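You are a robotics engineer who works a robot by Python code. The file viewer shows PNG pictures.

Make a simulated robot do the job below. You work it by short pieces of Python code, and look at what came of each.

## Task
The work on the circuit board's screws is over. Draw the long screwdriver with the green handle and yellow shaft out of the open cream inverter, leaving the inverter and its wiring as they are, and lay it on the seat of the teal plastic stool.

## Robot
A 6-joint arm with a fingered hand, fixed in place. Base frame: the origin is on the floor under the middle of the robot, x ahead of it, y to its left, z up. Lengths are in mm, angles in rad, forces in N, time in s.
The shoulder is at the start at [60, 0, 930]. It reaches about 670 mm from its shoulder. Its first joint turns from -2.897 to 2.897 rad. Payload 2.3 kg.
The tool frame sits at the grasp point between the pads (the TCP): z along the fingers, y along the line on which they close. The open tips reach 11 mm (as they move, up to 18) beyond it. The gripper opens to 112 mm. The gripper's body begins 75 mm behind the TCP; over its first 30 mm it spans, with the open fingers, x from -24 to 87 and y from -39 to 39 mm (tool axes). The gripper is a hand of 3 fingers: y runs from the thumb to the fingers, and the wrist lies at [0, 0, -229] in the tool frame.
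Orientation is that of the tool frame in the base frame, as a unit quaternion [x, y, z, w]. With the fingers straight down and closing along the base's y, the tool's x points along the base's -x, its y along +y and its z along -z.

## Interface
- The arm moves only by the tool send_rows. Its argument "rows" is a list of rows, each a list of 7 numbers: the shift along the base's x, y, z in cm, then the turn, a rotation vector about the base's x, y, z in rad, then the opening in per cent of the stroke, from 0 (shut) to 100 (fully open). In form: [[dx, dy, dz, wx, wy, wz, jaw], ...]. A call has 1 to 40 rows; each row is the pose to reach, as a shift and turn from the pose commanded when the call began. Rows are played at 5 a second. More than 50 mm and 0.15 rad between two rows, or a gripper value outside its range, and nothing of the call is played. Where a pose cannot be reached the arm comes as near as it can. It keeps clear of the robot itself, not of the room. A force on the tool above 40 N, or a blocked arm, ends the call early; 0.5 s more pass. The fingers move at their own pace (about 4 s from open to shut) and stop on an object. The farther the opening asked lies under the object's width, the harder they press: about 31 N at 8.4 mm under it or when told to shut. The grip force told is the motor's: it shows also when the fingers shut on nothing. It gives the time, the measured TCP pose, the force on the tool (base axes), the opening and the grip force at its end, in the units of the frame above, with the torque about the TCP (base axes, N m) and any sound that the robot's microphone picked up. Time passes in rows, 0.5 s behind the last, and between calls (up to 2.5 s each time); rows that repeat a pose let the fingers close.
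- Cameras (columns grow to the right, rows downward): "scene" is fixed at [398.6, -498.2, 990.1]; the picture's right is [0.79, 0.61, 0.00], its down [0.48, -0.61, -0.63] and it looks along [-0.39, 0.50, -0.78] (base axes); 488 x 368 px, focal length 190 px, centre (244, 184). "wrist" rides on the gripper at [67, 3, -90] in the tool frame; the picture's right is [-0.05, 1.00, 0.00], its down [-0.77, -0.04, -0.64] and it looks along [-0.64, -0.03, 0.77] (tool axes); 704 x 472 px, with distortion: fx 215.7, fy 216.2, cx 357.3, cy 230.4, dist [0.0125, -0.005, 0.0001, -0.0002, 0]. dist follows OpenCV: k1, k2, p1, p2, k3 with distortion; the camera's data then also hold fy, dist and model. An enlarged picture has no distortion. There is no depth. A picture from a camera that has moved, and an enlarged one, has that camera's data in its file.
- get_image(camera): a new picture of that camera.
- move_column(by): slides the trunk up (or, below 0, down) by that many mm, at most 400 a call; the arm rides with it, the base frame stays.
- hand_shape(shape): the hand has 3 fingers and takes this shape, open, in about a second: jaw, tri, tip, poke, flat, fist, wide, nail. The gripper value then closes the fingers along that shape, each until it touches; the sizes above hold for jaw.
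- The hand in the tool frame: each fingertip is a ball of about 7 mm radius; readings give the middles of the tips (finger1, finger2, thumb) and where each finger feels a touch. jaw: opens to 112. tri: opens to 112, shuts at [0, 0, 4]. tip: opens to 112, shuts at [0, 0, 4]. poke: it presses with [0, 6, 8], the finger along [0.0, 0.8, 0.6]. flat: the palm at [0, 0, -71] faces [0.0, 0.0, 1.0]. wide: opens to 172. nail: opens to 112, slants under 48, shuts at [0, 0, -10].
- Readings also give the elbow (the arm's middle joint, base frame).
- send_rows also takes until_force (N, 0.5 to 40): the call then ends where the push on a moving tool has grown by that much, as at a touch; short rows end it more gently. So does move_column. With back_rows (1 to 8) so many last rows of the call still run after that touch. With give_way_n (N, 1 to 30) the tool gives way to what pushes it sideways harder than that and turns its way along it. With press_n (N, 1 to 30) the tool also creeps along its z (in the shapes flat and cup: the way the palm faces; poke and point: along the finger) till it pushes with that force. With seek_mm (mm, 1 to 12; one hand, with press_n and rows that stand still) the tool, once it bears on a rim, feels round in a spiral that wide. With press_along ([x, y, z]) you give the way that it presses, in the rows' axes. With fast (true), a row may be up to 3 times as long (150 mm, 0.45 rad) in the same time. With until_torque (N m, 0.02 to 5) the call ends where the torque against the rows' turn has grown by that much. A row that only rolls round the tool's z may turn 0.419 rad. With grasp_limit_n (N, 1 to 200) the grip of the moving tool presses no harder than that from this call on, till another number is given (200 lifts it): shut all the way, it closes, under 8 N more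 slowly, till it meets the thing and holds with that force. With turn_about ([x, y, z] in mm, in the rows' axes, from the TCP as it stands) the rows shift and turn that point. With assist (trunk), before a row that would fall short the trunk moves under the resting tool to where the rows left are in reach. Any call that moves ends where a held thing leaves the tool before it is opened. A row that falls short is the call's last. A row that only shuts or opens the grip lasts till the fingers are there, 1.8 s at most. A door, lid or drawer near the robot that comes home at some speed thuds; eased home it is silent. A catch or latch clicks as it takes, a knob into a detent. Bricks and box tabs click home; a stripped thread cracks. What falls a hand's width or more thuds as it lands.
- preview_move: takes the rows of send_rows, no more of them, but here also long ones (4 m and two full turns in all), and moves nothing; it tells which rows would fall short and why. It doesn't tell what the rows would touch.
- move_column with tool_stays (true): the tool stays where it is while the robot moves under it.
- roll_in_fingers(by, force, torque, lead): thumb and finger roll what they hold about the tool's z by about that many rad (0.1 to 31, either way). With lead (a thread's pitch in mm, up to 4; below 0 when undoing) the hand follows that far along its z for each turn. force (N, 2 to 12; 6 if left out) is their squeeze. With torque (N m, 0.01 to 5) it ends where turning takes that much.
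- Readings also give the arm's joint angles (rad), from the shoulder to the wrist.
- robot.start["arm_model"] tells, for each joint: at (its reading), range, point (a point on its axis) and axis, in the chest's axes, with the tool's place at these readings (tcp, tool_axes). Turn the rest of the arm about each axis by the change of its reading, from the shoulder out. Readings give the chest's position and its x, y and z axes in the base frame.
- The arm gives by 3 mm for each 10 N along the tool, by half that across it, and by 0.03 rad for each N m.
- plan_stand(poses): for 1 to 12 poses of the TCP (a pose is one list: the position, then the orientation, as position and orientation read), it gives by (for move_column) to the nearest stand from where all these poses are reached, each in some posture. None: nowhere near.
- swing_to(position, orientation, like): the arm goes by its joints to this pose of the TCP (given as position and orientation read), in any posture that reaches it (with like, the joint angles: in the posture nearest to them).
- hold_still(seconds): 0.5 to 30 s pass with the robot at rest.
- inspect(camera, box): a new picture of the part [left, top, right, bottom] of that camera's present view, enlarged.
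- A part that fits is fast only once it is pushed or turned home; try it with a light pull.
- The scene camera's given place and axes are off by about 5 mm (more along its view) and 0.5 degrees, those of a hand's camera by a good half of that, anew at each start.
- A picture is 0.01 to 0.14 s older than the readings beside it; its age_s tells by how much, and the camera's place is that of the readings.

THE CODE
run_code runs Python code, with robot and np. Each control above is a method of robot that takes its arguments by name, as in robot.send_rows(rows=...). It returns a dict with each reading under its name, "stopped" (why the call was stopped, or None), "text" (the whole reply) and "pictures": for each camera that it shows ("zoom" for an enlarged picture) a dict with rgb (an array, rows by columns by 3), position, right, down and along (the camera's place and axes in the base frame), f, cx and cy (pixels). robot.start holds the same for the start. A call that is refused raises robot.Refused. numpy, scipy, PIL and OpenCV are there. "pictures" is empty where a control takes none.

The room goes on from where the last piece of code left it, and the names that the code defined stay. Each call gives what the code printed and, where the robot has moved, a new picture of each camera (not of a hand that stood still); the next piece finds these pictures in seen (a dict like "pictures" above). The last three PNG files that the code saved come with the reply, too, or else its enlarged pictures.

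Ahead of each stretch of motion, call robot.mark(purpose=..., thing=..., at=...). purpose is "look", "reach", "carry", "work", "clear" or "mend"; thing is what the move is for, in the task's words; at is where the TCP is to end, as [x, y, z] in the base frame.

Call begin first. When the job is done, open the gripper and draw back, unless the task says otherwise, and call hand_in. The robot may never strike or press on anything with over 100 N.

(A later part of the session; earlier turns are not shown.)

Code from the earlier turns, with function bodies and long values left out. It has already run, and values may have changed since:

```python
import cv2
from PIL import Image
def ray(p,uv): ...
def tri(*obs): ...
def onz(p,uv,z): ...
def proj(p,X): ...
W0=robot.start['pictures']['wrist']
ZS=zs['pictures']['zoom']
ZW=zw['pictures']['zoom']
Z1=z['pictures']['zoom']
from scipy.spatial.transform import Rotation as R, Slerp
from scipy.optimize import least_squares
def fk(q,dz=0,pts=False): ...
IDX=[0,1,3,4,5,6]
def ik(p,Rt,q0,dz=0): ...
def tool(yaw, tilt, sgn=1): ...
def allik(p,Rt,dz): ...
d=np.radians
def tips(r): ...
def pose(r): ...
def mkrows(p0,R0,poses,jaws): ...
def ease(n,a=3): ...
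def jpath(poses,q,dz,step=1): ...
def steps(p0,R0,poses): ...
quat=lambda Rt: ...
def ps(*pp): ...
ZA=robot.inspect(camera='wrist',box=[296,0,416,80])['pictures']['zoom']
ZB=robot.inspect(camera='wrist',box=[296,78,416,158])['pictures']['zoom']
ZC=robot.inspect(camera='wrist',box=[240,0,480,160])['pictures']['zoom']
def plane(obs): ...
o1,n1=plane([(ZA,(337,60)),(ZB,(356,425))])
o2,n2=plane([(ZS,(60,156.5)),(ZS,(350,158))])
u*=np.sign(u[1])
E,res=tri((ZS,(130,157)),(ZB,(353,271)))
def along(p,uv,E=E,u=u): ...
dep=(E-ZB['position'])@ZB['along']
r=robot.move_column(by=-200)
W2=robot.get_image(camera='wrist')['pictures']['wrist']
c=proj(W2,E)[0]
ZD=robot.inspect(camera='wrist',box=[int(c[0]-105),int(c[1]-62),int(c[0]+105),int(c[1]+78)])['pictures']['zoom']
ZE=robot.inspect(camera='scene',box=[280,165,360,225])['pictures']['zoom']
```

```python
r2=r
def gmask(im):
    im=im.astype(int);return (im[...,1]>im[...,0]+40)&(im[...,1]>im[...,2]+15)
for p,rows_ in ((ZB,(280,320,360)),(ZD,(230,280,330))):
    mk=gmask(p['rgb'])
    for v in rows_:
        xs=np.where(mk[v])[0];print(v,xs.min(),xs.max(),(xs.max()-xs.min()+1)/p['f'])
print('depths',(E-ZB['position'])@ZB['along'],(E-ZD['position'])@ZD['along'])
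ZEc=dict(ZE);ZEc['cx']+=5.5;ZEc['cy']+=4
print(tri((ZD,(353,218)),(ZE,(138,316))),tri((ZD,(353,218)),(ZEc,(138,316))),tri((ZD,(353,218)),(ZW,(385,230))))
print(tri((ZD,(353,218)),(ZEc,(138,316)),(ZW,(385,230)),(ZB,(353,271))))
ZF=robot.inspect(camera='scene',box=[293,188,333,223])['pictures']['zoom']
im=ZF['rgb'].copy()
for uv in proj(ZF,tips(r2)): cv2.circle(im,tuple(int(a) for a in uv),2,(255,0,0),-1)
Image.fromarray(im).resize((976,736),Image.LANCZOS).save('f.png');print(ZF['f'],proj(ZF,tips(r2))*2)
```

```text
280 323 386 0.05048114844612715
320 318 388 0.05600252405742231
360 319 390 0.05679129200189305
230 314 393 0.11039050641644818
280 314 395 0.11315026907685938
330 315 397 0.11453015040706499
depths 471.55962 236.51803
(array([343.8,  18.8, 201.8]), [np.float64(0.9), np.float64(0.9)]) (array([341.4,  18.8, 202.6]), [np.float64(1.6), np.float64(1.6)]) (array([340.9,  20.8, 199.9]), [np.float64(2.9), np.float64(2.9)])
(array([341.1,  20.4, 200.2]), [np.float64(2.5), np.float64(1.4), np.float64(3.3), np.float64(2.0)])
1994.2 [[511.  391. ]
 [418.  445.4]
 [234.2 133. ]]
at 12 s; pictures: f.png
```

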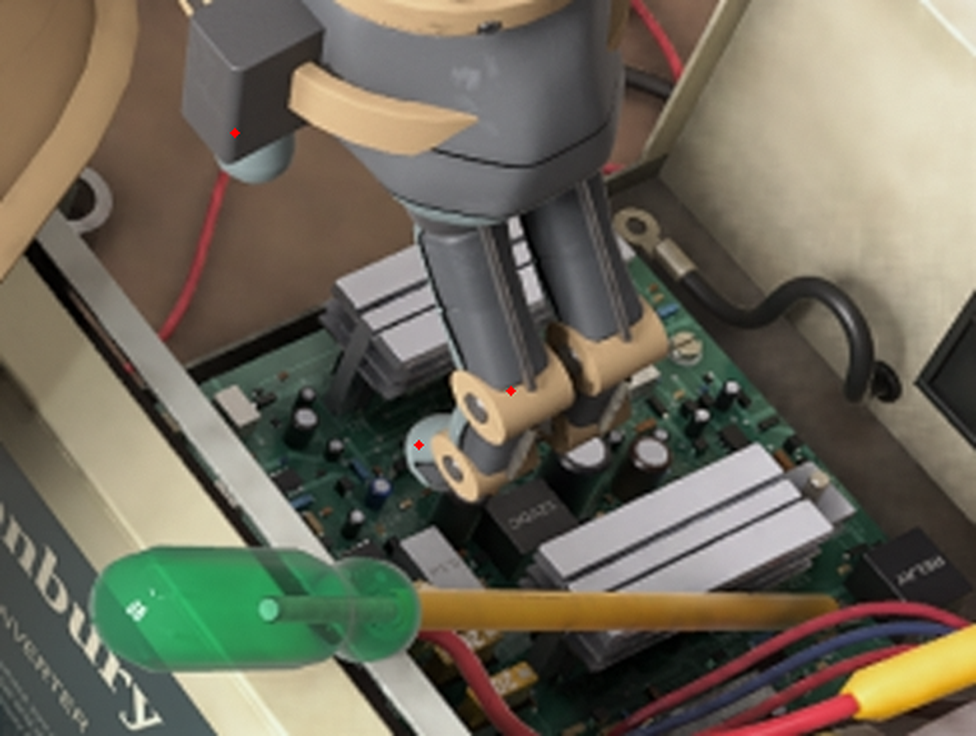

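```python
p2,R2=pose(r2)
print('cam in tool',R2.T@(W2['position']-p2))
print(proj(W2,tips(r2)))
def onx(p,uv,x,pp,RR):
    o,dd=ray(p,uv);o=RR.T@(o-pp);dd=RR.T@dd;return (o+dd*(x-o[0])/dd[0]).round(1)
for n,uv,x in [('th pip',(224,276),11),('th dip',(273,227),10),('th tip',(293,218),0),('f pip',(520,247),21),('f dip',(473,200),20),('f tip',(437,196),10.5),('f2 tip',(430,227),-10.7)]:
    print(n,onx(W2,uv,x,p2,R2))
ZG=robot.inspect(camera='wrist',box=[240,130,510,310])['pictures']['zoom']
im=ZG['rgb'].copy()
for uv,t in zip(proj(ZG,tips(r2)),tips(r2)): cv2.circle(im,tuple(int(a) for a in uv),int(7*ZG['f']/((t-ZG['position'])@ZG['along'])),(255,0,0),1)
Image.fromarray(im).save('f.png')
```

```text
cam in tool [ 68.369   2.637 -92.011]
[[427.5 195.4]
 [422.9 227.8]
 [290.6 217.2]]
th pip [ 11.  -45.8 -44.6]
th dip [ 10.  -37.6 -16.9]
th tip [  0.  -35.7   3.3]
f pip [ 21.   49.3 -45.1]
f dip [ 20.   47.3 -16.7]
f tip [10.5 40.2  3. ]
f2 tip [-10.7  40.7   4.5]
at 12 s; pictures: f.png
```

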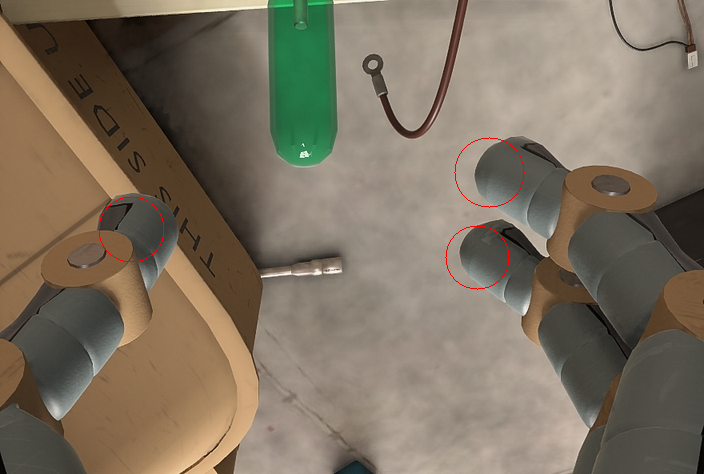

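```python
E=np.array([340.4,20.3,201.3])
RGr=tool(d(62),d(10))
nup=np.cross(RGr[:,1],u);nup*=np.sign(nup[2]);nup/=np.linalg.norm(nup)
G=E-4*u-1*nup-4*RGr[:,2];print(G)
sl=Slerp([0,1],R.from_matrix([R2,RGr]))
P=[(p2+(G-p2)*s,sl(min(s,1)).as_matrix()) for s in ease(10,4)]
rows=mkrows(p2,R2,P,np.linspace(52,42,10))
pv=robot.preview_move(rows=rows)['text'];print(pv)
if pv.startswith('every'):
    robot.mark(purpose='reach',thing='long screwdriver with the green handle and yellow shaft',at=G.round(1).tolist())
    r=robot.send_rows(rows=rows);print(r['text'])
    ZH=robot.inspect(camera='scene',box=[285,195,335,235])['pictures']['zoom']
```

```text
[338.269  16.322 206.794]
every row is in reach
fingertips at the last pose, as now bent (base frame): [[375.0, 8.0, 204.0], [366.0, -9.0, 200.0], [306.0, 34.0, 203.0]]
t: 14.3
position: [338.9, 14.9, 206.6]
orientation: [0.852, 0.517, 0.073, -0.039]
ft_force: [0.1, 0.0, 0.5]
wrist_torque: [-0.04, 0.03, -0.01]
grip_width: 46.2
grasp_force: 0.1
shape: jaw
fingertips: [[10.2, 29.5, 4.7], [-10.1, 30.2, 4.1], [-0.2, -31.4, 3.9]]
joint angles: [0.091, 1.546, 0.0, 1.562, 1.665, 0.192, -1.368]
elbow: [288.0, -21.3, 639.1]
joints allow a turn about the tool's z of: [4.538, -1.571]
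trunk travel left (down, up): [-15.0, 575.0]
chest position: [-8.7, 11.1, 662.2]
chest axes: [[0.9999, 0.0003, 0.0129], [-0.0002, 0.9999, -0.0152], [-0.0129, 0.0152, 0.9998]]
at 14 s; pictures: scene, wrist, 050_zoom.png
```

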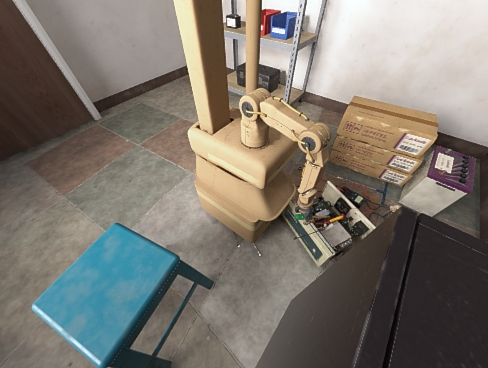

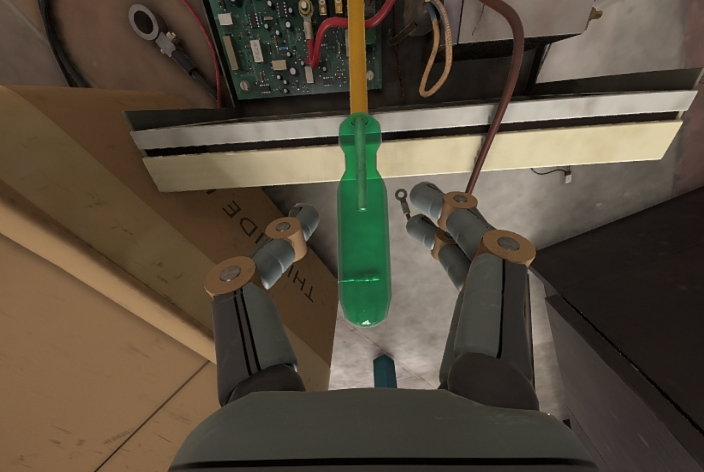

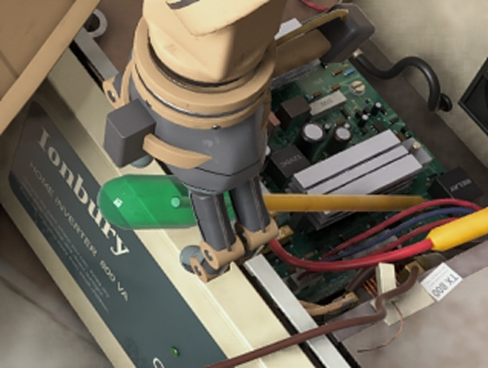

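```python
r3=r;p3,R3=pose(r3)
ZI=robot.inspect(camera='wrist',box=[274,150,454,270])['pictures']['zoom']
mk=gmask(ZI['rgb'])
for v in (200,230,260,300,350,400):
    xs=np.where(mk[v])[0];print(v,xs.min(),xs.max(),(xs.max()-xs.min()+1)/ZI['f'])
print('pred depth',(E-ZI['position'])@ZI['along'],(E-ZD['position'])@ZD['along'],proj(ZI,E))
print((tips(r3)-ZI['position'])@ZI['along'])
```

```text
200 261 429 0.19995267392333174
230 261 431 0.20231897775674396
260 262 432 0.20231897775674396
300 263 443 0.214150496923805
350 264 445 0.21533364884051112
400 265 448 0.2176999526739233
pred depth 116.19561 234.43345 [[315.8 226.7]]
[110.555 122.964 118.42 ]
at 14 s; pictures: 052_zoom.png
```

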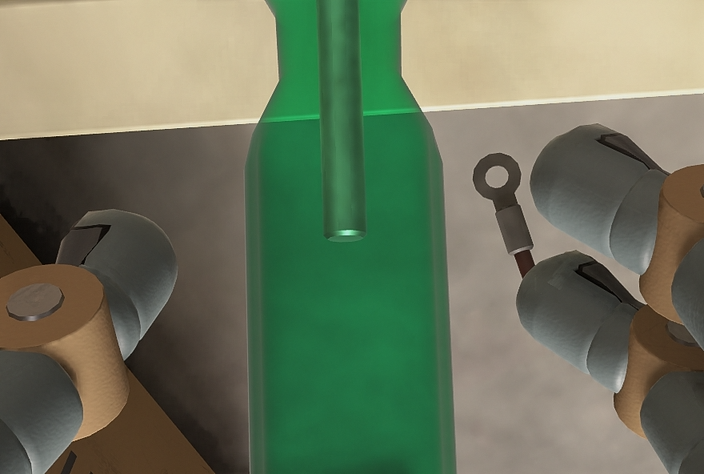

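```python
r=robot.send_rows(rows=[[0,0,0,0,0,0,0]]*2);print(r['text'])
ZJ=robot.inspect(camera='wrist',box=[184,90,544,330])['pictures']['zoom']
ZH2=robot.inspect(camera='scene',box=[285,195,335,235])['pictures']['zoom']
```

```text
t: 16.1
position: [339.4, 14.8, 206.5]
orientation: [0.852, 0.516, 0.074, -0.04]
ft_force: [0.3, -1.3, -0.3]
mean force: [0.03, -0.12, 0.11]
wrist_torque: [0.02, -0.03, 0.03]
grip_width: 20.5
grasp_force: 21.8
shape: jaw
fingertips: [[10.3, 14.7, 4.2], [-10.1, 16.8, 4.2], [0.1, -15.9, 2.7]]
touch: [[8.0, 10.7, 6.2], [-9.4, 13.0, 3.0], [-0.4, -11.9, 3.1]]
joint angles: [0.091, 1.546, 0.0, 1.56, 1.669, 0.192, -1.37]
elbow: [288.0, -21.3, 639.1]
joints allow a turn about the tool's z of: [4.538, -1.571]
trunk travel left (down, up): [-15.0, 575.0]
chest position: [-8.6, 11.1, 662.2]
chest axes: [[0.9999, 0.0003, 0.0128], [-0.0001, 0.9999, -0.0152], [-0.0128, 0.0152, 0.9998]]
at 16 s; pictures: scene, wrist, 054_zoom.png, 055_zoom.png
```

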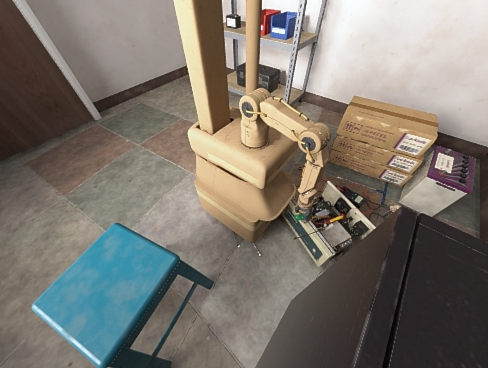

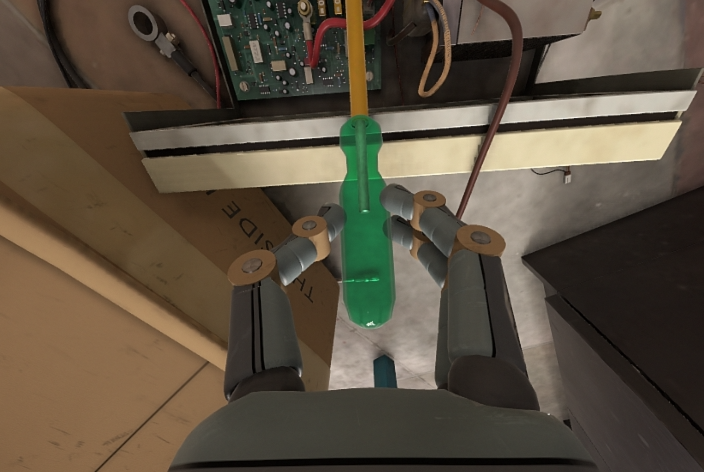

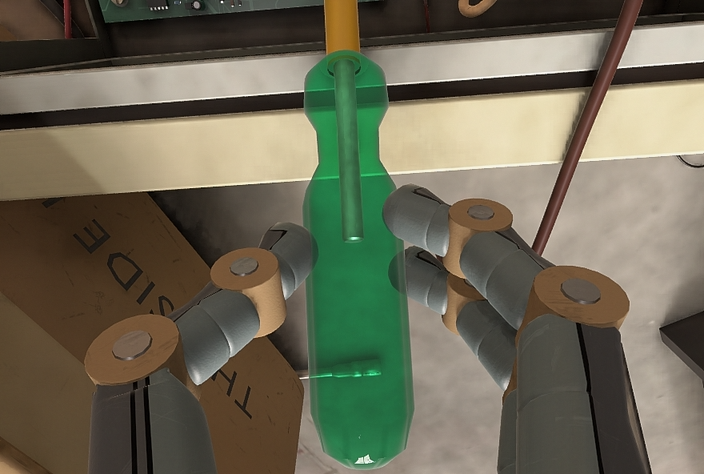

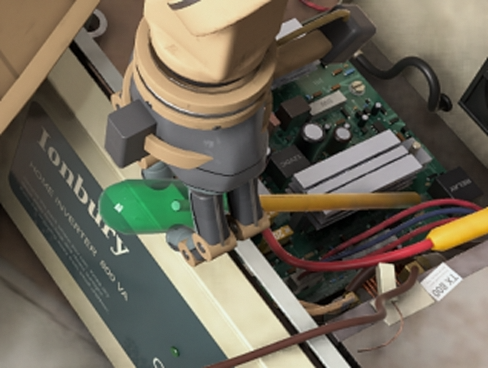

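```python
r4=r;p4,R4=pose(r4)
P=[(p4-u*130*s+nup*(8*min(1,s*4)+10*s),R4) for s in ease(10,2)]
rows=mkrows(p4,R4,P,[0]*10)
pv=robot.preview_move(rows=rows)['text'];print(pv)
if pv.startswith('every'):
    robot.mark(purpose='work',thing='long screwdriver with the green handle and yellow shaft',at=P[-1][0].round(1).tolist())
    r=robot.send_rows(rows=rows,until_force=6);print(r['text'])
    ZJ2=robot.inspect(camera='wrist',box=[184,90,544,330])['pictures']['zoom']
    ZH3=robot.inspect(camera='scene',box=[260,180,360,255])['pictures']['zoom']
```

```text
every row is in reach
fingertips at the last pose, as now bent (base frame): [[312.0, -65.0, 295.0], [305.0, -83.0, 292.0], [280.0, -59.0, 295.0]]
t: 21.8
position: [294.7, -67.1, 298.2]
orientation: [0.852, 0.517, 0.073, -0.039]
ft_force: [1.0, 0.6, -0.7]
wrist_torque: [-0.02, 0.0, 0.0]
grip_width: 19.6
grasp_force: 31.1
shape: jaw
fingertips: [[10.0, 13.9, 4.5], [-10.4, 16.1, 2.9], [0.1, -15.9, 2.7]]
touch: [[8.0, 10.6, 6.6], [-8.8, 12.9, 3.3], [-0.9, -11.6, 3.8]]
joint angles: [0.45, 1.145, 0.0, 2.018, 1.621, 0.199, -1.691]
elbow: [259.0, -94.4, 729.9]
joints allow a turn about the tool's z of: [4.887, -1.222]
trunk travel left (down, up): [-15.0, 575.0]
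chest position: [-8.7, 10.9, 662.2]
chest axes: [[0.9999, 0.0003, 0.0129], [-0.0002, 0.9999, -0.0148], [-0.0129, 0.0148, 0.9998]]
at 22 s; pictures: scene, wrist, 059_zoom.png, 060_zoom.png
```

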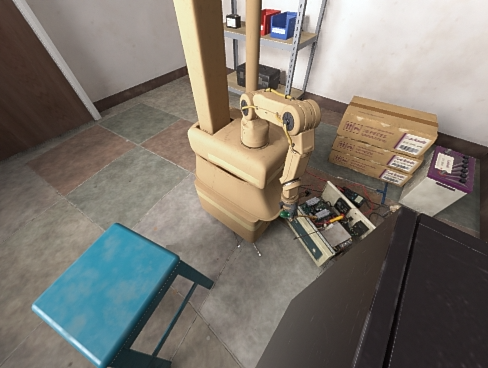

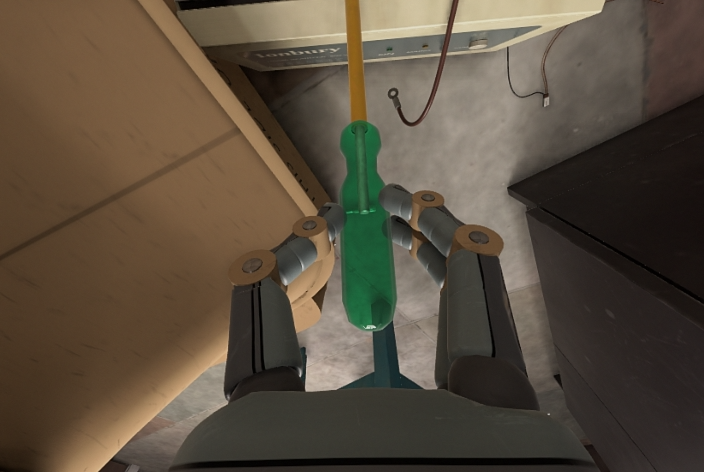

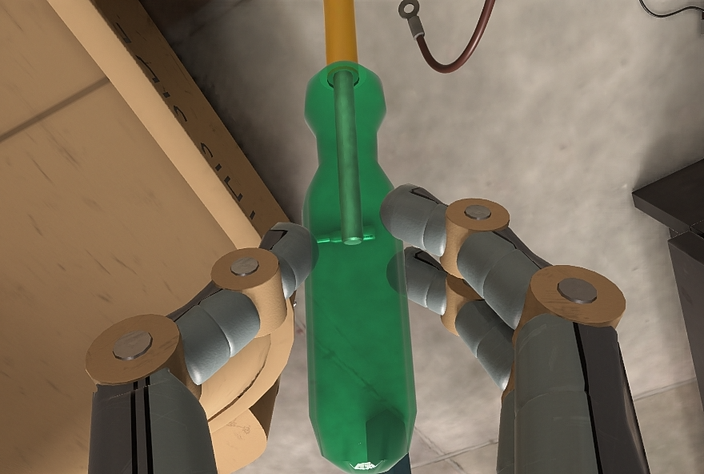

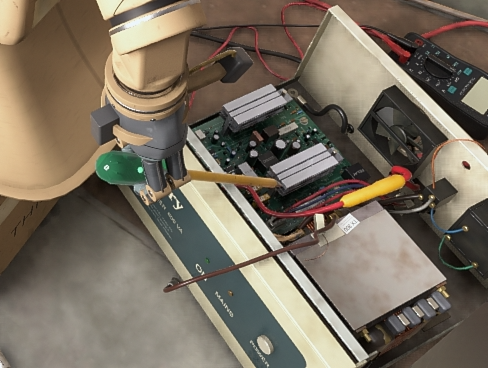

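```python
r5=r;p5,R5=pose(r5)
ZK=robot.inspect(camera='scene',box=[275,196,325,233])['pictures']['zoom']
im=ZK['rgb'].copy()
E5=E+(p5-p4)
for uv in proj(ZK,[E5+u*s for s in (-63,0,50,100,150,200,250,300)]): cv2.circle(im,tuple(int(a) for a in uv),2,(255,0,0),-1)
Image.fromarray(im).resize((976,736),Image.LANCZOS).save('f.png')
ZL=robot.inspect(camera='wrist',box=[274,100,454,220])['pictures']['zoom']
Image.fromarray(ZL['rgb']).save('g.png')
Image.fromarray(np.hstack([ZJ['rgb'][:,230:500],ZJ2['rgb'][:,230:500]])).resize((1080,948),Image.LANCZOS).save('h.png')
```

```text
at 22 s; pictures: f.png, g.png, h.png
```

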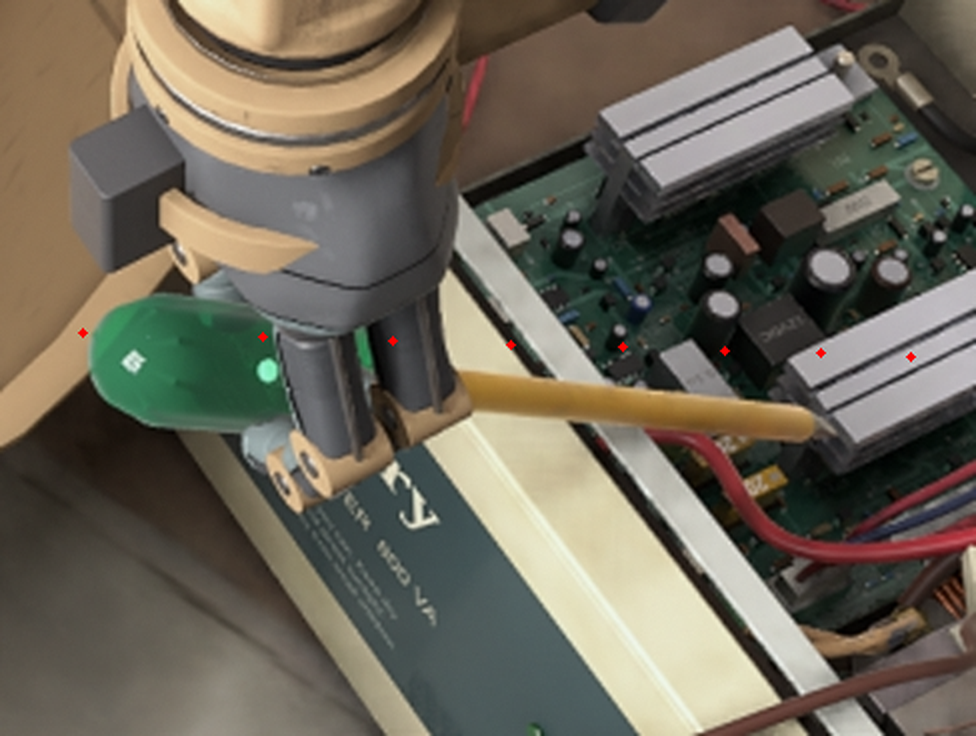

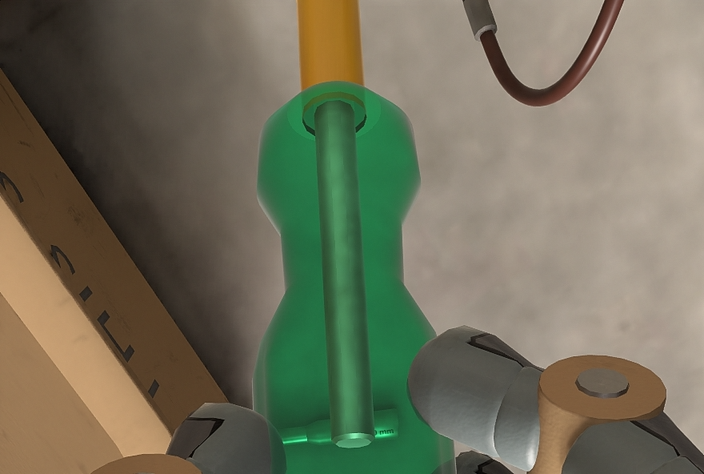

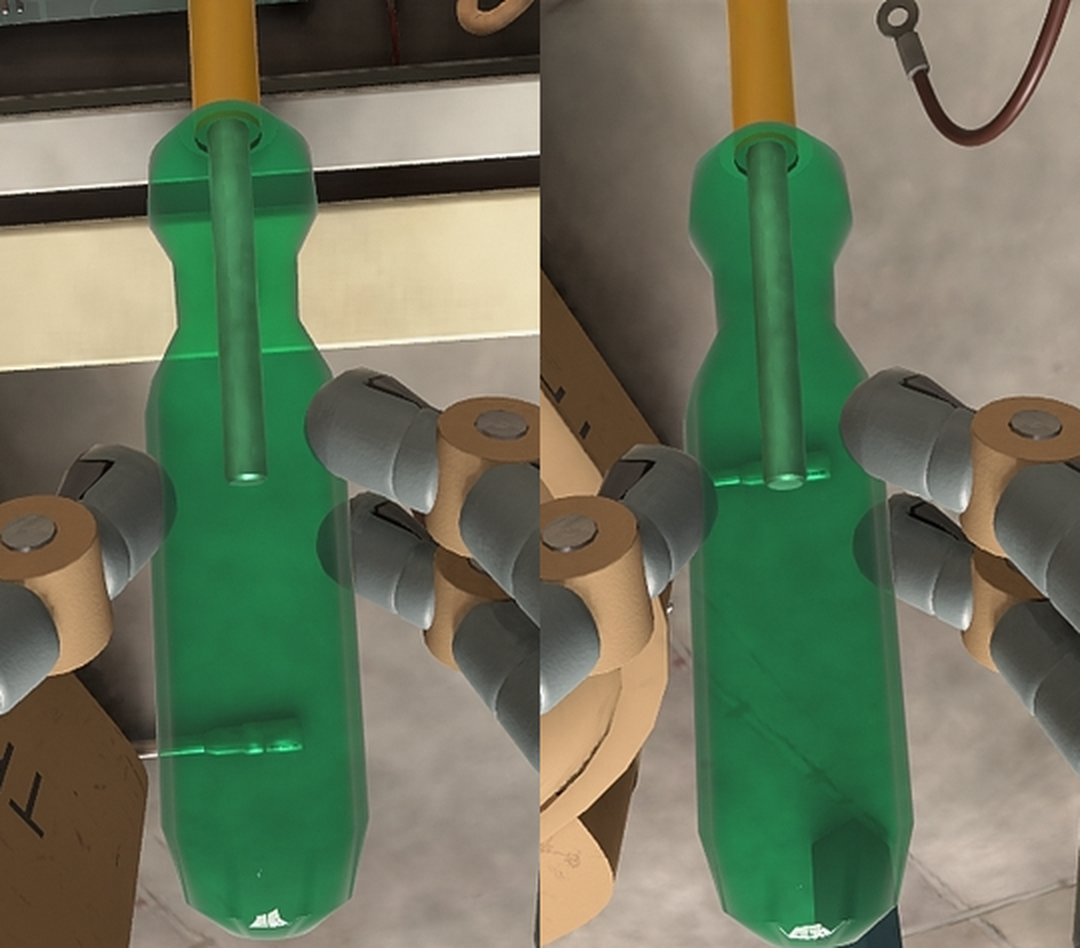

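```python
def corr(p):
    q=dict(p);q['cx']=p['cx']+p['f']*23/3988;q['cy']=p['cy']+p['f']*8/3988;return q
W5=seen['wrist']
def axis(wobs,sobs,RR):
    o1,n1=plane(wobs);o1=o1-3.3*RR[:,1];o2,n2=plane(sobs)
    uu=np.cross(n1,n2);uu/=np.linalg.norm(uu);uu*=np.sign(uu@RR[:,2])
    o,dd=ray(*sobs[0]);X=o+dd*((o1-o)@n1)/(dd@n1)
    return X,uu
X5,u5=axis([(ZJ2,(339,2)),(ZJ2,(364,460))],[(corr(ZK),(267/2,370/2)),(corr(ZK),(805/2,424/2))],R5)
print(X5,u5,np.degrees(np.arcsin(u5[2])),'in tool',R5.T@(X5-p5),R5.T@u5)
print(along(corr(ZK),(812/2,425/2),X5,u5),along(corr(ZK),(835/2,430/2),X5,u5))
X4,u4=axis([(ZJ,(341,2)),(ZJ,(364,460))],[(corr(ZH2),(177,207)),(corr(ZH2),(415,200))],R4)
print(X4,u4,np.degrees(np.arcsin(u4[2])),'in tool',R4.T@(X4-p4))
s=np.linalg.lstsq(np.c_[u5,-u4],X4-X5,rcond=None)[0];print(s,X5+u5*s[0])
for s in (150,170,180,190,200): print(s,X5+u5*s)
print('rim',tri((ZJ,(10,88)),(Z1,(104,108))))
W3=seen['wrist']
for zt in (150,155,160): print(zt,onz(ZJ,(345,53),zt),onz(ZJ,(345,88),zt),onz(ZJ,(345,108),zt),onz(ZJ,(345,177),zt),'|',onz(ZB,(350,140),zt),onz(ZB,(350,170),zt),onz(ZB,(350,186),zt),onz(ZB,(350,253),zt))
for i in range(4):
    g=robot.get_image(camera='wrist');print({k:v for k,v in g.items() if k not in('pictures',)})
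```

```text
[295.146 -65.751 287.196] [ 0.34   0.671 -0.659] -41.222013205649034 in tool [-0.429 -0.327 11.082] [ 0.633 -0.015  0.774]
(np.float64(286.6), array([392.6, 126.6,  98.3])) (np.float64(302.1), array([397.9, 136.9,  88.1]))
[341.752  17.591 195.688] [ 0.369  0.722 -0.585] -35.82890299414751 in tool [ 1.702  0.7   11.262]
[194.065  62.276] [361.133  64.45  159.312]
150 [346.15   34.886 188.35 ]
170 [352.951  48.305 175.17 ]
180 [356.351  55.014 168.58 ]
190 [359.751  61.723 161.99 ]
200 [363.151  68.432 155.401]
rim (array([251.8, 108.7, 146.2]), [np.float64(6.6), np.float64(6.6)])
150 [364.8  54.2 150. ] [359.5  45.  150. ] [356.3  39.4 150. ] [344.1  18.1 150. ] | [363.4  57.8 150. ] [358.3  49.  150. ] [355.6  44.3 150. ] [343.8  23.8 150. ]
155 [364.8  54.4 155. ] [359.7  45.4 155. ] [356.6  40.  155. ] [344.8  19.4 155. ] | [363.3  57.7 155. ] [358.3  49.  155. ] [355.6  44.3 155. ] [343.9  24.  155. ]
160 [364.9  54.6 160. ] [359.9  45.9 160. ] [356.9  40.7 160. ] [345.5  20.8 160. ] | [363.3  57.5 160. ] [358.3  48.9 160. ] [355.6  44.2 160. ] [344.   24.1 160. ]
{'stopped': None, 'text': 'taken', 'taken': ''}
{'stopped': None, 'text': 'taken', 'taken': ''}
{'stopped': None, 'text': 'taken', 'taken': ''}
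{'stopped': None, 'text': 'taken', 'taken': ''}
at 22 s; pictures: none, as the robot has not moved
```

```python
r=robot.hold_still(seconds=2);print(r['text'])
ZL2=robot.inspect(camera='wrist',box=[274,100,454,220])['pictures']['zoom']
Image.fromarray(np.hstack([ZL['rgb'][:,150:550],ZL2['rgb'][:,150:550]])).save('h.png')
def shift(a,b,box):
    l,t,rr,bb=box;g=lambda x:cv2.cvtColor(x,cv2.COLOR_RGB2GRAY).astype(np.float32)
    A=cv2.resize(g(a[t:bb,l:rr]),None,fx=4,fy=4,interpolation=cv2.INTER_CUBIC);B=cv2.resize(g(b[t-15:bb+15,l-15:rr+15]),None,fx=4,fy=4,interpolation=cv2.INTER_CUBIC)
    res=cv2.matchTemplate(B,A,cv2.TM_CCOEFF_NORMED);_,mx,_,loc=cv2.minMaxLoc(res);return np.array(loc)/4-15,round(mx,2)
print(shift(ZL['rgb'],ZL2['rgb'],(280,70,400,150)),shift(ZL['rgb'],ZL2['rgb'],(325,420,380,455)))
```

```text
t: 23.8
position: [294.6, -66.9, 298.1]
orientation: [0.852, 0.517, 0.073, -0.039]
ft_force: [0.9, 0.7, -1.4]
mean force: [0.1, -0.07, -1.07]
wrist_torque: [-0.03, 0.0, -0.01]
grip_width: 19.7
grasp_force: 31.1
shape: jaw
fingertips: [[10.0, 13.9, 4.5], [-10.4, 16.1, 2.9], [0.1, -15.9, 2.7]]
touch: [[7.8, 10.9, 6.0], [-9.0, 13.2, 1.6], [-1.2, -11.7, 4.1]]
joint angles: [0.45, 1.145, 0.0, 2.018, 1.623, 0.199, -1.691]
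elbow: [259.0, -94.4, 729.9]
trunk travel left (down, up): [-15.0, 575.0]
chest position: [-8.7, 10.9, 662.2]
chest axes: [[0.9999, 0.0003, 0.0129], [-0.0001, 0.9999, -0.0148], [-0.0129, 0.0148, 0.9998]]
(array([ 0.25, -0.25]), 1.0) (array([0., 0.]), 0.99)
at 24 s; pictures: scene, wrist, h.png
```

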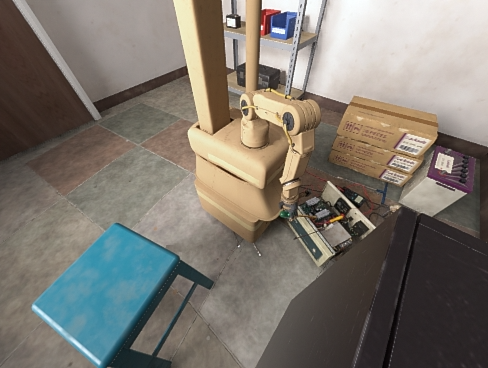

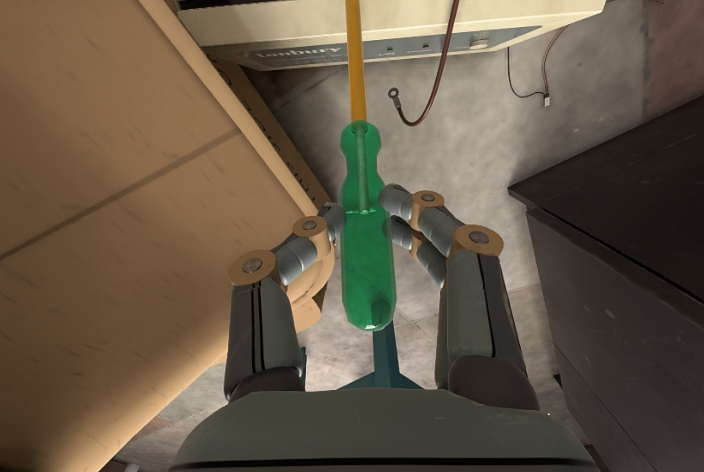

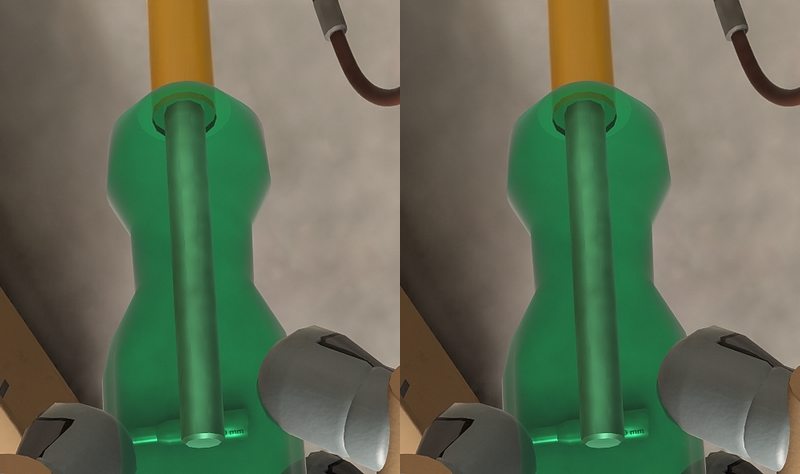

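```python
r5=r;p5,R5=pose(r5)
P=[(p5+np.array([0,0,30.])*s,R5) for s in ease(4,2)]
robot.mark(purpose='work',thing='long screwdriver with the green handle and yellow shaft',at=P[-1][0].round(1).tolist())
r=robot.send_rows(rows=mkrows(p5,R5,P,[0]*4));print(r['text'])
ZL3=robot.inspect(camera='wrist',box=[274,100,454,220])['pictures']['zoom']
Image.fromarray(np.hstack([ZL['rgb'][:,150:550],ZL3['rgb'][:,150:550]])).save('h.png')
print(shift(ZL['rgb'],ZL3['rgb'],(280,70,400,150)),shift(ZL['rgb'],ZL3['rgb'],(325,420,380,455)))
ZK2=robot.inspect(camera='scene',box=[275,196,325,233])['pictures']['zoom']
Image.fromarray(ZK2['rgb']).resize((976,736),Image.LANCZOS).save('f.png')
```

```text
t: 24.9
position: [294.6, -66.8, 326.1]
orientation: [0.854, 0.513, 0.073, -0.038]
ft_force: [0.0, -0.5, -0.9]
wrist_torque: [-0.08, 0.04, -0.02]
grip_width: 19.7
grasp_force: 31.2
shape: jaw
fingertips: [[10.0, 13.9, 4.5], [-10.4, 16.1, 2.9], [0.1, -15.9, 2.7]]
touch: [[7.9, 11.4, 6.4], [-9.1, 13.2, 3.0], [-1.5, -12.1, 4.1]]
joint angles: [0.452, 1.014, 0.0, 2.094, 1.316, 0.201, -1.377]
elbow: [250.1, -91.2, 756.3]
joints allow a turn about the tool's z of: [4.538, -1.571]
trunk travel left (down, up): [-15.0, 575.0]
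chest position: [-8.7, 10.9, 662.2]
chest axes: [[0.9999, 0.0003, 0.0129], [-0.0001, 0.9999, -0.0148], [-0.013, 0.0148, 0.9998]]
(array([0.25, 6.5 ]), 0.99) (array([0. , 0.5]), 0.89)
at 25 s; pictures: scene, wrist, h.png, f.png
```

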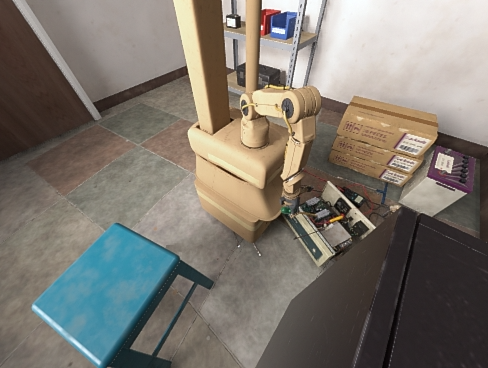

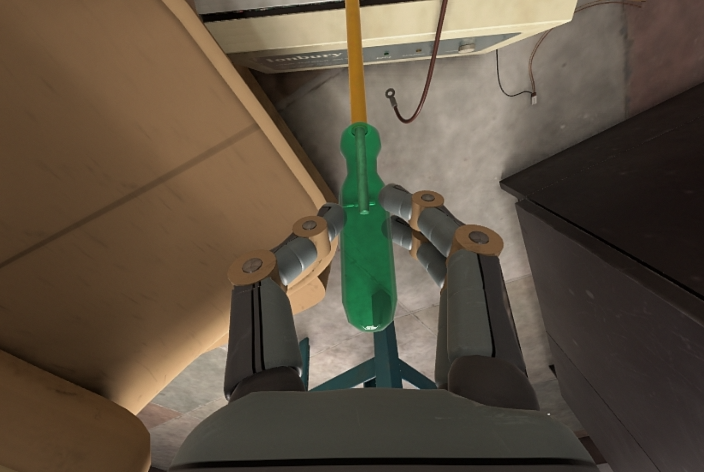

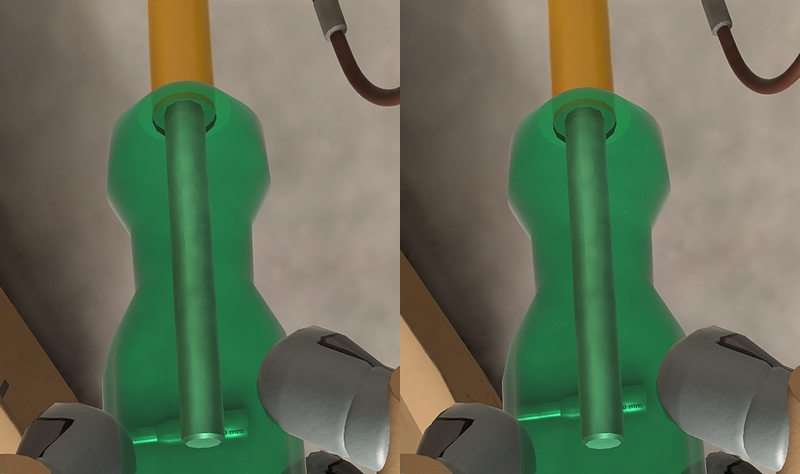

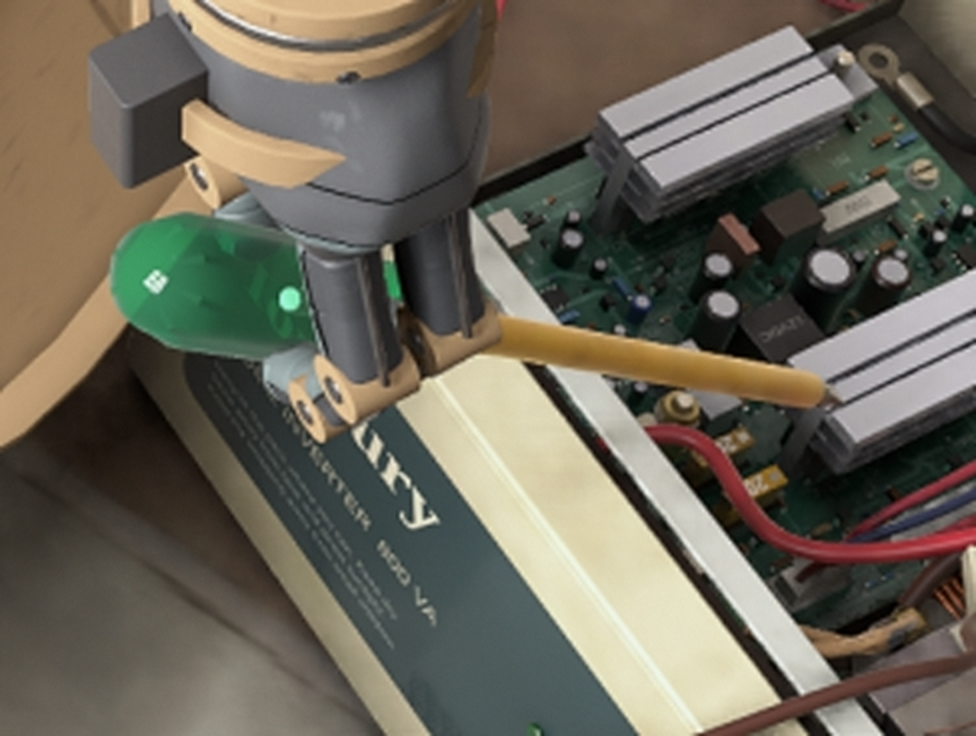

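```python
r=robot.hold_still(seconds=1);r6=r;p6,R6=pose(r6);print(r['mean force'],r['wrist_torque'],r['fingertips'])
ZL4=robot.inspect(camera='wrist',box=[274,100,454,220])['pictures']['zoom']
print(shift(ZL3['rgb'],ZL4['rgb'],(280,70,400,150)),shift(ZL3['rgb'],ZL4['rgb'],(325,420,380,455)))
ZJ3=robot.inspect(camera='wrist',box=[184,90,544,330])['pictures']['zoom']
X6,u6=axis([(ZJ3,(339,2)),(ZJ3,(364,460))],[(corr(ZK2),(289/2,298/2)),(corr(ZK2),(815/2,390/2))],R6)
print(X6,u6,np.degrees(np.arcsin(u6[2])),'in tool',R6.T@(X6-p6),R6.T@u6,along(corr(ZK2),(842/2,398/2),X6,u6))
ZT=robot.inspect(camera='scene',box=[10,212,217,368])['pictures']['zoom']
Image.fromarray(ZT['rgb']).resize((976,736),Image.LANCZOS).save('f.png')
```

```text
[0.05, 0.15, -1.32] [-0.06, 0.03, 0.02] [[10.0, 13.9, 4.5], [-10.4, 16.1, 2.9], [0.1, -15.9, 2.7]]
(array([ 0.  , -0.25]), 1.0) (array([0., 0.]), 1.0)
[294.776 -67.036 318.436] [ 0.334  0.652 -0.681] -42.8883057275322 in tool [-1.53   0.067  7.415] [ 0.613 -0.017  0.79 ] (np.float64(301.2), array([395.3, 129.5, 113.4]))
at 26 s; pictures: scene, wrist, f.png
```

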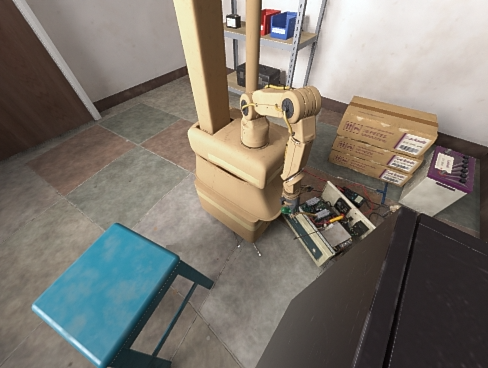

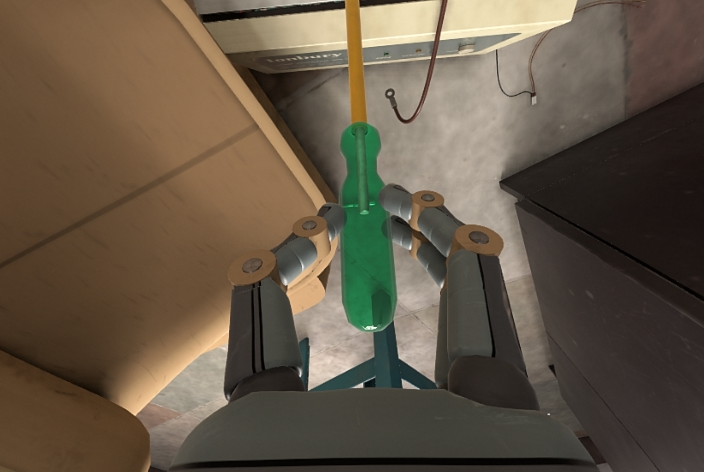

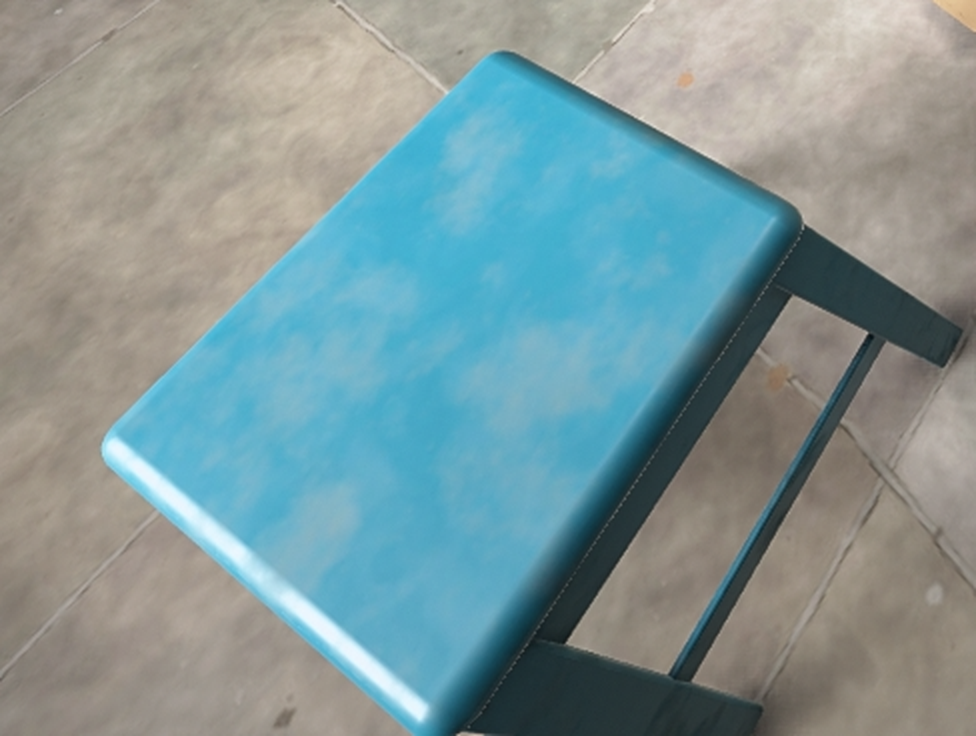

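```python
def teal(im):
    im=im.astype(int);return ((im[...,2]-im[...,0])>22)&((im[...,1]-im[...,0])>15)
def edgepts(p,a,b,n=12):
    mk=teal(p['rgb']).astype(np.uint8);cs,_=cv2.findContours(mk,cv2.RETR_EXTERNAL,cv2.CHAIN_APPROX_NONE);c=max(cs,key=cv2.contourArea)[:,0].astype(float)
    out=[]
    for t in np.linspace(.15,.85,n):
        q=np.array(a)*(1-t)+np.array(b)*t;k=np.argmin(np.linalg.norm(c-q,axis=1))
        if np.linalg.norm(c[k]-q)<6: out.append(c[k]+.5)
    return out
ZTc=corr(ZT)
obs=[(ZTc,0,1,edgepts(ZT,(255,25),(398,104))),(ZTc,0,3,edgepts(ZT,(245,27),(52,219))),(ZTc,3,2,edgepts(ZT,(52,230),(211,367))),
     (W0,1,2,edgepts(W0,(289,188),(172,217))),(W0,2,3,edgepts(W0,(168,215),(16,62))),(W0,3,0,edgepts(W0,(18,52),(112,0)))]
print([len(o[3]) for o in obs])
def corners(x):
    c,s=np.cos(x[2]),np.sin(x[2]);return np.array([[x[0]+c*i*x[3]-s*j*x[4],x[1]+s*i*x[3]+c*j*x[4],x[5]] for i,j in((-1,1),(1,1),(1,-1),(-1,-1))])
def f(x,rr=12):
    C=corners(x)-[0,0,rr];out=[]
    for p,i,j,pts in obs:
        e=C[j]-C[i]
        for uv in pts:
            o,dd=ray(p,uv);n=np.cross(e,dd);n/=np.linalg.norm(n);n*=np.sign(n@(C[i]-C.mean(0)));out.append((o-C[i])@n-rr)
    return out
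fit=least_squares(f,[28,-628,.2,125,120,415],loss='soft_l1');print(fit.x,np.abs(fit.fun).max());SC=corners(fit.x);print(SC)
dg=SC[3]-SC[1];print(np.linalg.norm(dg),np.degrees(np.arctan2(dg[1],dg[0])))
print(fk(np.array(r6['joint angles']),-270)[0],p6,fk(np.array(r4['joint angles']),-270)[0],p4)
```

```text
[12, 12, 12, 12, 12, 12]
[  21.376 -631.829    0.211  127.009  125.287  418.552] 5.724201855849328
[[-129.087 -535.971  418.552]
 [ 119.279 -482.689  418.552]
 [ 171.839 -727.688  418.552]
 [ -76.527 -780.97   418.552]]
356.80770069300803 -123.28274903873272
[297.532 -72.752 320.903] [294.8 -66.7 326. ] [341.898  11.122 201.928] [339.4  14.8 206.5]
at 26 s; pictures: none, as the robot has not moved
```

```python
from scipy.interpolate import PchipInterpolator
Xt=R6.T@(X6-p6);ut=R6.T@u6
K=np.array([[*p6,62,10],[285,-105,420,61,10],[250,-185,520,42,11],[175,-265,575,0,15],[135,-310,590,-45,28],[125,-365,580,-85,42],[112,-460,535,-113,51],[91,-526,485,-123,54]])
def path(K,dp=28,da=.10):
    seg=np.maximum(np.linalg.norm(np.diff(K[:,:3],axis=0),axis=1)/dp,d(np.linalg.norm(np.diff(K[:,3:],axis=0),axis=1))/da)
    t=np.r_[0,np.cumsum(seg)];sp=PchipInterpolator(t,K);n=min(40,int(np.ceil(t[-1]))+2)
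    return [(k[:3],tool(d(k[3]),d(k[4]))) for k in sp(ease(n,3)*t[-1])]
P2=path(K);print(len(P2),steps(p6,R6,P2))
def boxd(X,lo,hi): return np.linalg.norm(np.maximum(0,np.maximum(np.array(lo)-X,X-np.array(hi))),axis=-1).min()
Rs=R.from_euler('z',fit.x[2]).as_matrix()
q=np.array(r6['joint angles'])
for i,(p,Rt) in enumerate(P2):
    q,e=ik(p+[3,-5,-5],Rt,q,-270)
    pts=p+(Xt+np.outer(np.linspace(-63,302,20),ut))@Rt.T
    hand=p+np.array([[x,y,z] for x in(-24,24) for y in(-50,50) for z in(-30,-75)]+[[-70,0,-110],[90,0,-90],[0,0,10]])@Rt.T
    print(i,p.round(),'tip',pts[-1].round(),'cab',round(boxd(pts,[470,-1100,0],[900,-270,795])),'body',round(boxd(np.r_[pts,hand],[-200,-130,0],[190,140,520])),'stool',round(boxd((pts-[*fit.x[:2],0])@Rs,[-140,-138,0],[140,138,420])),q[IDX].round(2),round(e,1))
rows2=mkrows(p6,R6,P2,[0]*len(P2));print(robot.preview_move(rows=rows2)['text'])
```

```text
40 (np.float64(32.12237103818931), 0.1126889044953102)
0 [294. -69. 336.] tip [395. 130. 125.] cab 253 body 43 stool 384 [ 0.46  0.97  2.13  1.3   0.21 -1.37] 0.0
1 [293. -76. 354.] tip [394. 124. 144.] cab 250 body 42 stool 378 [ 0.48  0.89  2.15  1.02  0.23 -1.12] 0.0
2 [291. -86. 382.] tip [392. 113. 171.] cab 246 body 39 stool 367 [ 0.53  0.77  2.18  0.68  0.3  -0.84] 0.0
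3 [287. -98. 408.] tip [390. 100. 197.] cab 242 body 36 stool 355 [ 0.58  0.67  2.19  0.45  0.39 -0.7 ] 0.0
4 [ 283. -112.  432.] tip [389.  85. 222.] cab 240 body 31 stool 344 [ 0.63  0.57  2.18  0.29  0.51 -0.63] 0.0
5 [ 276. -130.  458.] tip [393.  62. 248.] cab 238 body 26 stool 330 [ 0.7   0.49  2.16  0.18  0.63 -0.6 ] 0.0
6 [ 268. -149.  482.] tip [400.  34. 273.] cab 234 body 24 stool 317 [ 0.78  0.41  2.12  0.1   0.76 -0.57] 0.0
7 [ 260. -168.  503.] tip [408.   2. 296.] cab 226 body 30 stool 306 [ 0.86  0.36  2.08  0.05  0.87 -0.55] 0.0
8 [ 251. -184.  519.] tip [415. -27. 313.] cab 214 body 44 stool 297 [ 0.93  0.33  2.04  0.01  0.95 -0.54] 0.0
9 [ 241. -198.  531.] tip [420. -56. 325.] cab 199 body 58 stool 290 [ 0.99  0.31  2.01 -0.01  1.01 -0.52] 0.0
10 [ 230. -211.  541.] tip [423. -86. 337.] cab 180 body 69 stool 284 [ 1.06  0.29  1.98 -0.02  1.05 -0.49] 0.0
11 [ 218. -223.  550.] tip [ 424. -119.  349.] cab 155 body 80 stool 279 [ 1.13  0.27  1.96 -0.03  1.09 -0.46] 0.0
12 [ 206. -235.  558.] tip [ 424. -153.  359.] cab 126 body 91 stool 275 [ 1.19  0.26  1.94 -0.03  1.12 -0.42] 0.0
13 [ 195. -246.  565.] tip [ 423. -187.  368.] cab 95 body 101 stool 269 [ 1.25  0.24  1.92 -0.03  1.14 -0.38] 0.0
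14 [ 184. -255.  570.] tip [ 420. -222.  377.] cab 69 body 108 stool 261 [ 1.3   0.24  1.91 -0.02  1.15 -0.33] 0.0
15 [ 176. -264.  575.] tip [ 416. -255.  384.] cab 56 body 114 stool 251 [ 1.35  0.23  1.9  -0.    1.15 -0.27] 0.0
16 [ 169. -271.  578.] tip [ 412. -287.  391.] cab 58 body 119 stool 241 [ 1.38  0.22  1.9   0.02  1.13 -0.21] 0.0
17 [ 163. -277.  580.] tip [ 407. -318.  399.] cab 63 body 124 stool 231 [ 1.42  0.21  1.91  0.05  1.11 -0.16] 0.0
18 [ 156. -283.  583.] tip [ 400. -350.  409.] cab 70 body 127 stool 219 [ 1.46  0.19  1.93  0.09  1.08 -0.11] 0.0
19 [ 151. -288.  585.] tip [ 391. -381.  419.] cab 79 body 131 stool 208 [ 1.49  0.17  1.96  0.14  1.04 -0.06] 0.0
20 [ 146. -293.  587.] tip [ 381. -412.  429.] cab 89 body 134 stool 195 [ 1.52  0.15  2.    0.19  0.98 -0.  ] 0.0
21 [ 141. -298.  589.] tip [ 368. -442.  440.] cab 102 body 138 stool 183 [1.54 0.13 2.03 0.25 0.92 0.06] 0.0
22 [ 138. -304.  590.] tip [ 352. -473.  450.] cab 118 body 142 stool 170 [1.56 0.1  2.07 0.31 0.85 0.12] 0.0
23 [ 135. -310.  590.] tip [ 335. -502.  459.] cab 135 body 147 stool 159 [1.56 0.09 2.11 0.37 0.77 0.19] 0.0
24 [ 133. -316.  590.] tip [ 316. -531.  468.] cab 154 body 152 stool 148 [1.55 0.07 2.15 0.42 0.67 0.28] 0.0
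25 [ 132. -323.  589.] tip [ 295. -557.  477.] cab 175 body 158 stool 140 [1.53 0.06 2.19 0.48 0.57 0.37] 0.0
26 [ 130. -329.  588.] tip [ 271. -582.  486.] cab 199 body 153 stool 130 [1.51 0.05 2.23 0.54 0.45 0.48] 0.0
27 [ 129. -336.  587.] tip [ 246. -605.  494.] cab 224 body 149 stool 113 [1.47 0.06 2.26 0.58 0.32 0.6 ] 0.0
28 [ 128. -344.  585.] tip [ 219. -626.  503.] cab 251 body 146 stool 99 [1.43 0.07 2.28 0.56 0.19 0.81] 0.0
29 [ 127. -353.  583.] tip [ 191. -645.  511.] cab 279 body 144 stool 94 [1.38 0.09 2.29 0.04 0.07 1.5 ] 0.0
30 [ 125. -364.  580.] tip [ 160. -662.  519.] cab 310 body 145 stool 99 [ 1.33  0.13  2.28 -1.58  0.11  3.21] 0.0
31 [ 123. -377.  576.] tip [ 128. -680.  525.] cab 342 body 149 stool 105 [ 1.28  0.2   2.25 -1.85  0.24  3.52] 0.0
32 [ 121. -395.  569.] tip [  93. -698.  529.] cab 344 body 157 stool 109 [ 1.23  0.3   2.18 -1.9   0.37  3.62] 0.0
33 [ 119. -415.  559.] tip [  59. -715.  529.] cab 340 body 171 stool 109 [ 1.2   0.42  2.07 -1.89  0.5   3.65] 0.0
34 [ 116. -437.  548.] tip [  26. -730.  527.] cab 337 body 190 stool 107 [ 1.18  0.55  1.93 -1.85  0.6   3.63] 0.0
35 [ 112. -459.  536.] tip [  -1. -743.  523.] cab 336 body 211 stool 103 [ 1.18  0.68  1.78 -1.79  0.68  3.59] 0.0
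36 [ 107. -480.  522.] tip [ -26. -757.  516.] cab 338 body 235 stool 96 [ 1.18  0.82  1.61 -1.74  0.74  3.53] 0.0
37 [ 100. -503.  504.] tip [ -50. -771.  504.] cab 342 body 260 stool 78 [ 1.2   0.97  1.41 -1.68  0.79  3.46] 0.0
38 [  94. -518.  492.] tip [ -65. -781.  494.] cab 346 body 278 stool 64 [ 1.22  1.08  1.25 -1.63  0.82  3.39] 0.0
39 [  91. -526.  485.] tip [ -72. -786.  489.] cab 348 body 287 stool 57 [ 1.22  1.14  1.15 -1.6   0.83  3.34] 0.0
would fall short: row 31, 32, 33, 34, 35, 36, 37, 38, 39, 40 (row 31: the arm can't take that pose from this posture; short by 8.0 mm and 0.07 rad; another posture of the arm reaches the last pose; with assist the robot looks for a place from which the rows are in reach)
fingertips at the last pose, as now bent (base frame): [[73.0, -527.0, 492.0], [78.0, -516.0, 476.0], [102.0, -537.0, 485.0]]
at 26 s; pictures: scene, wrist
```

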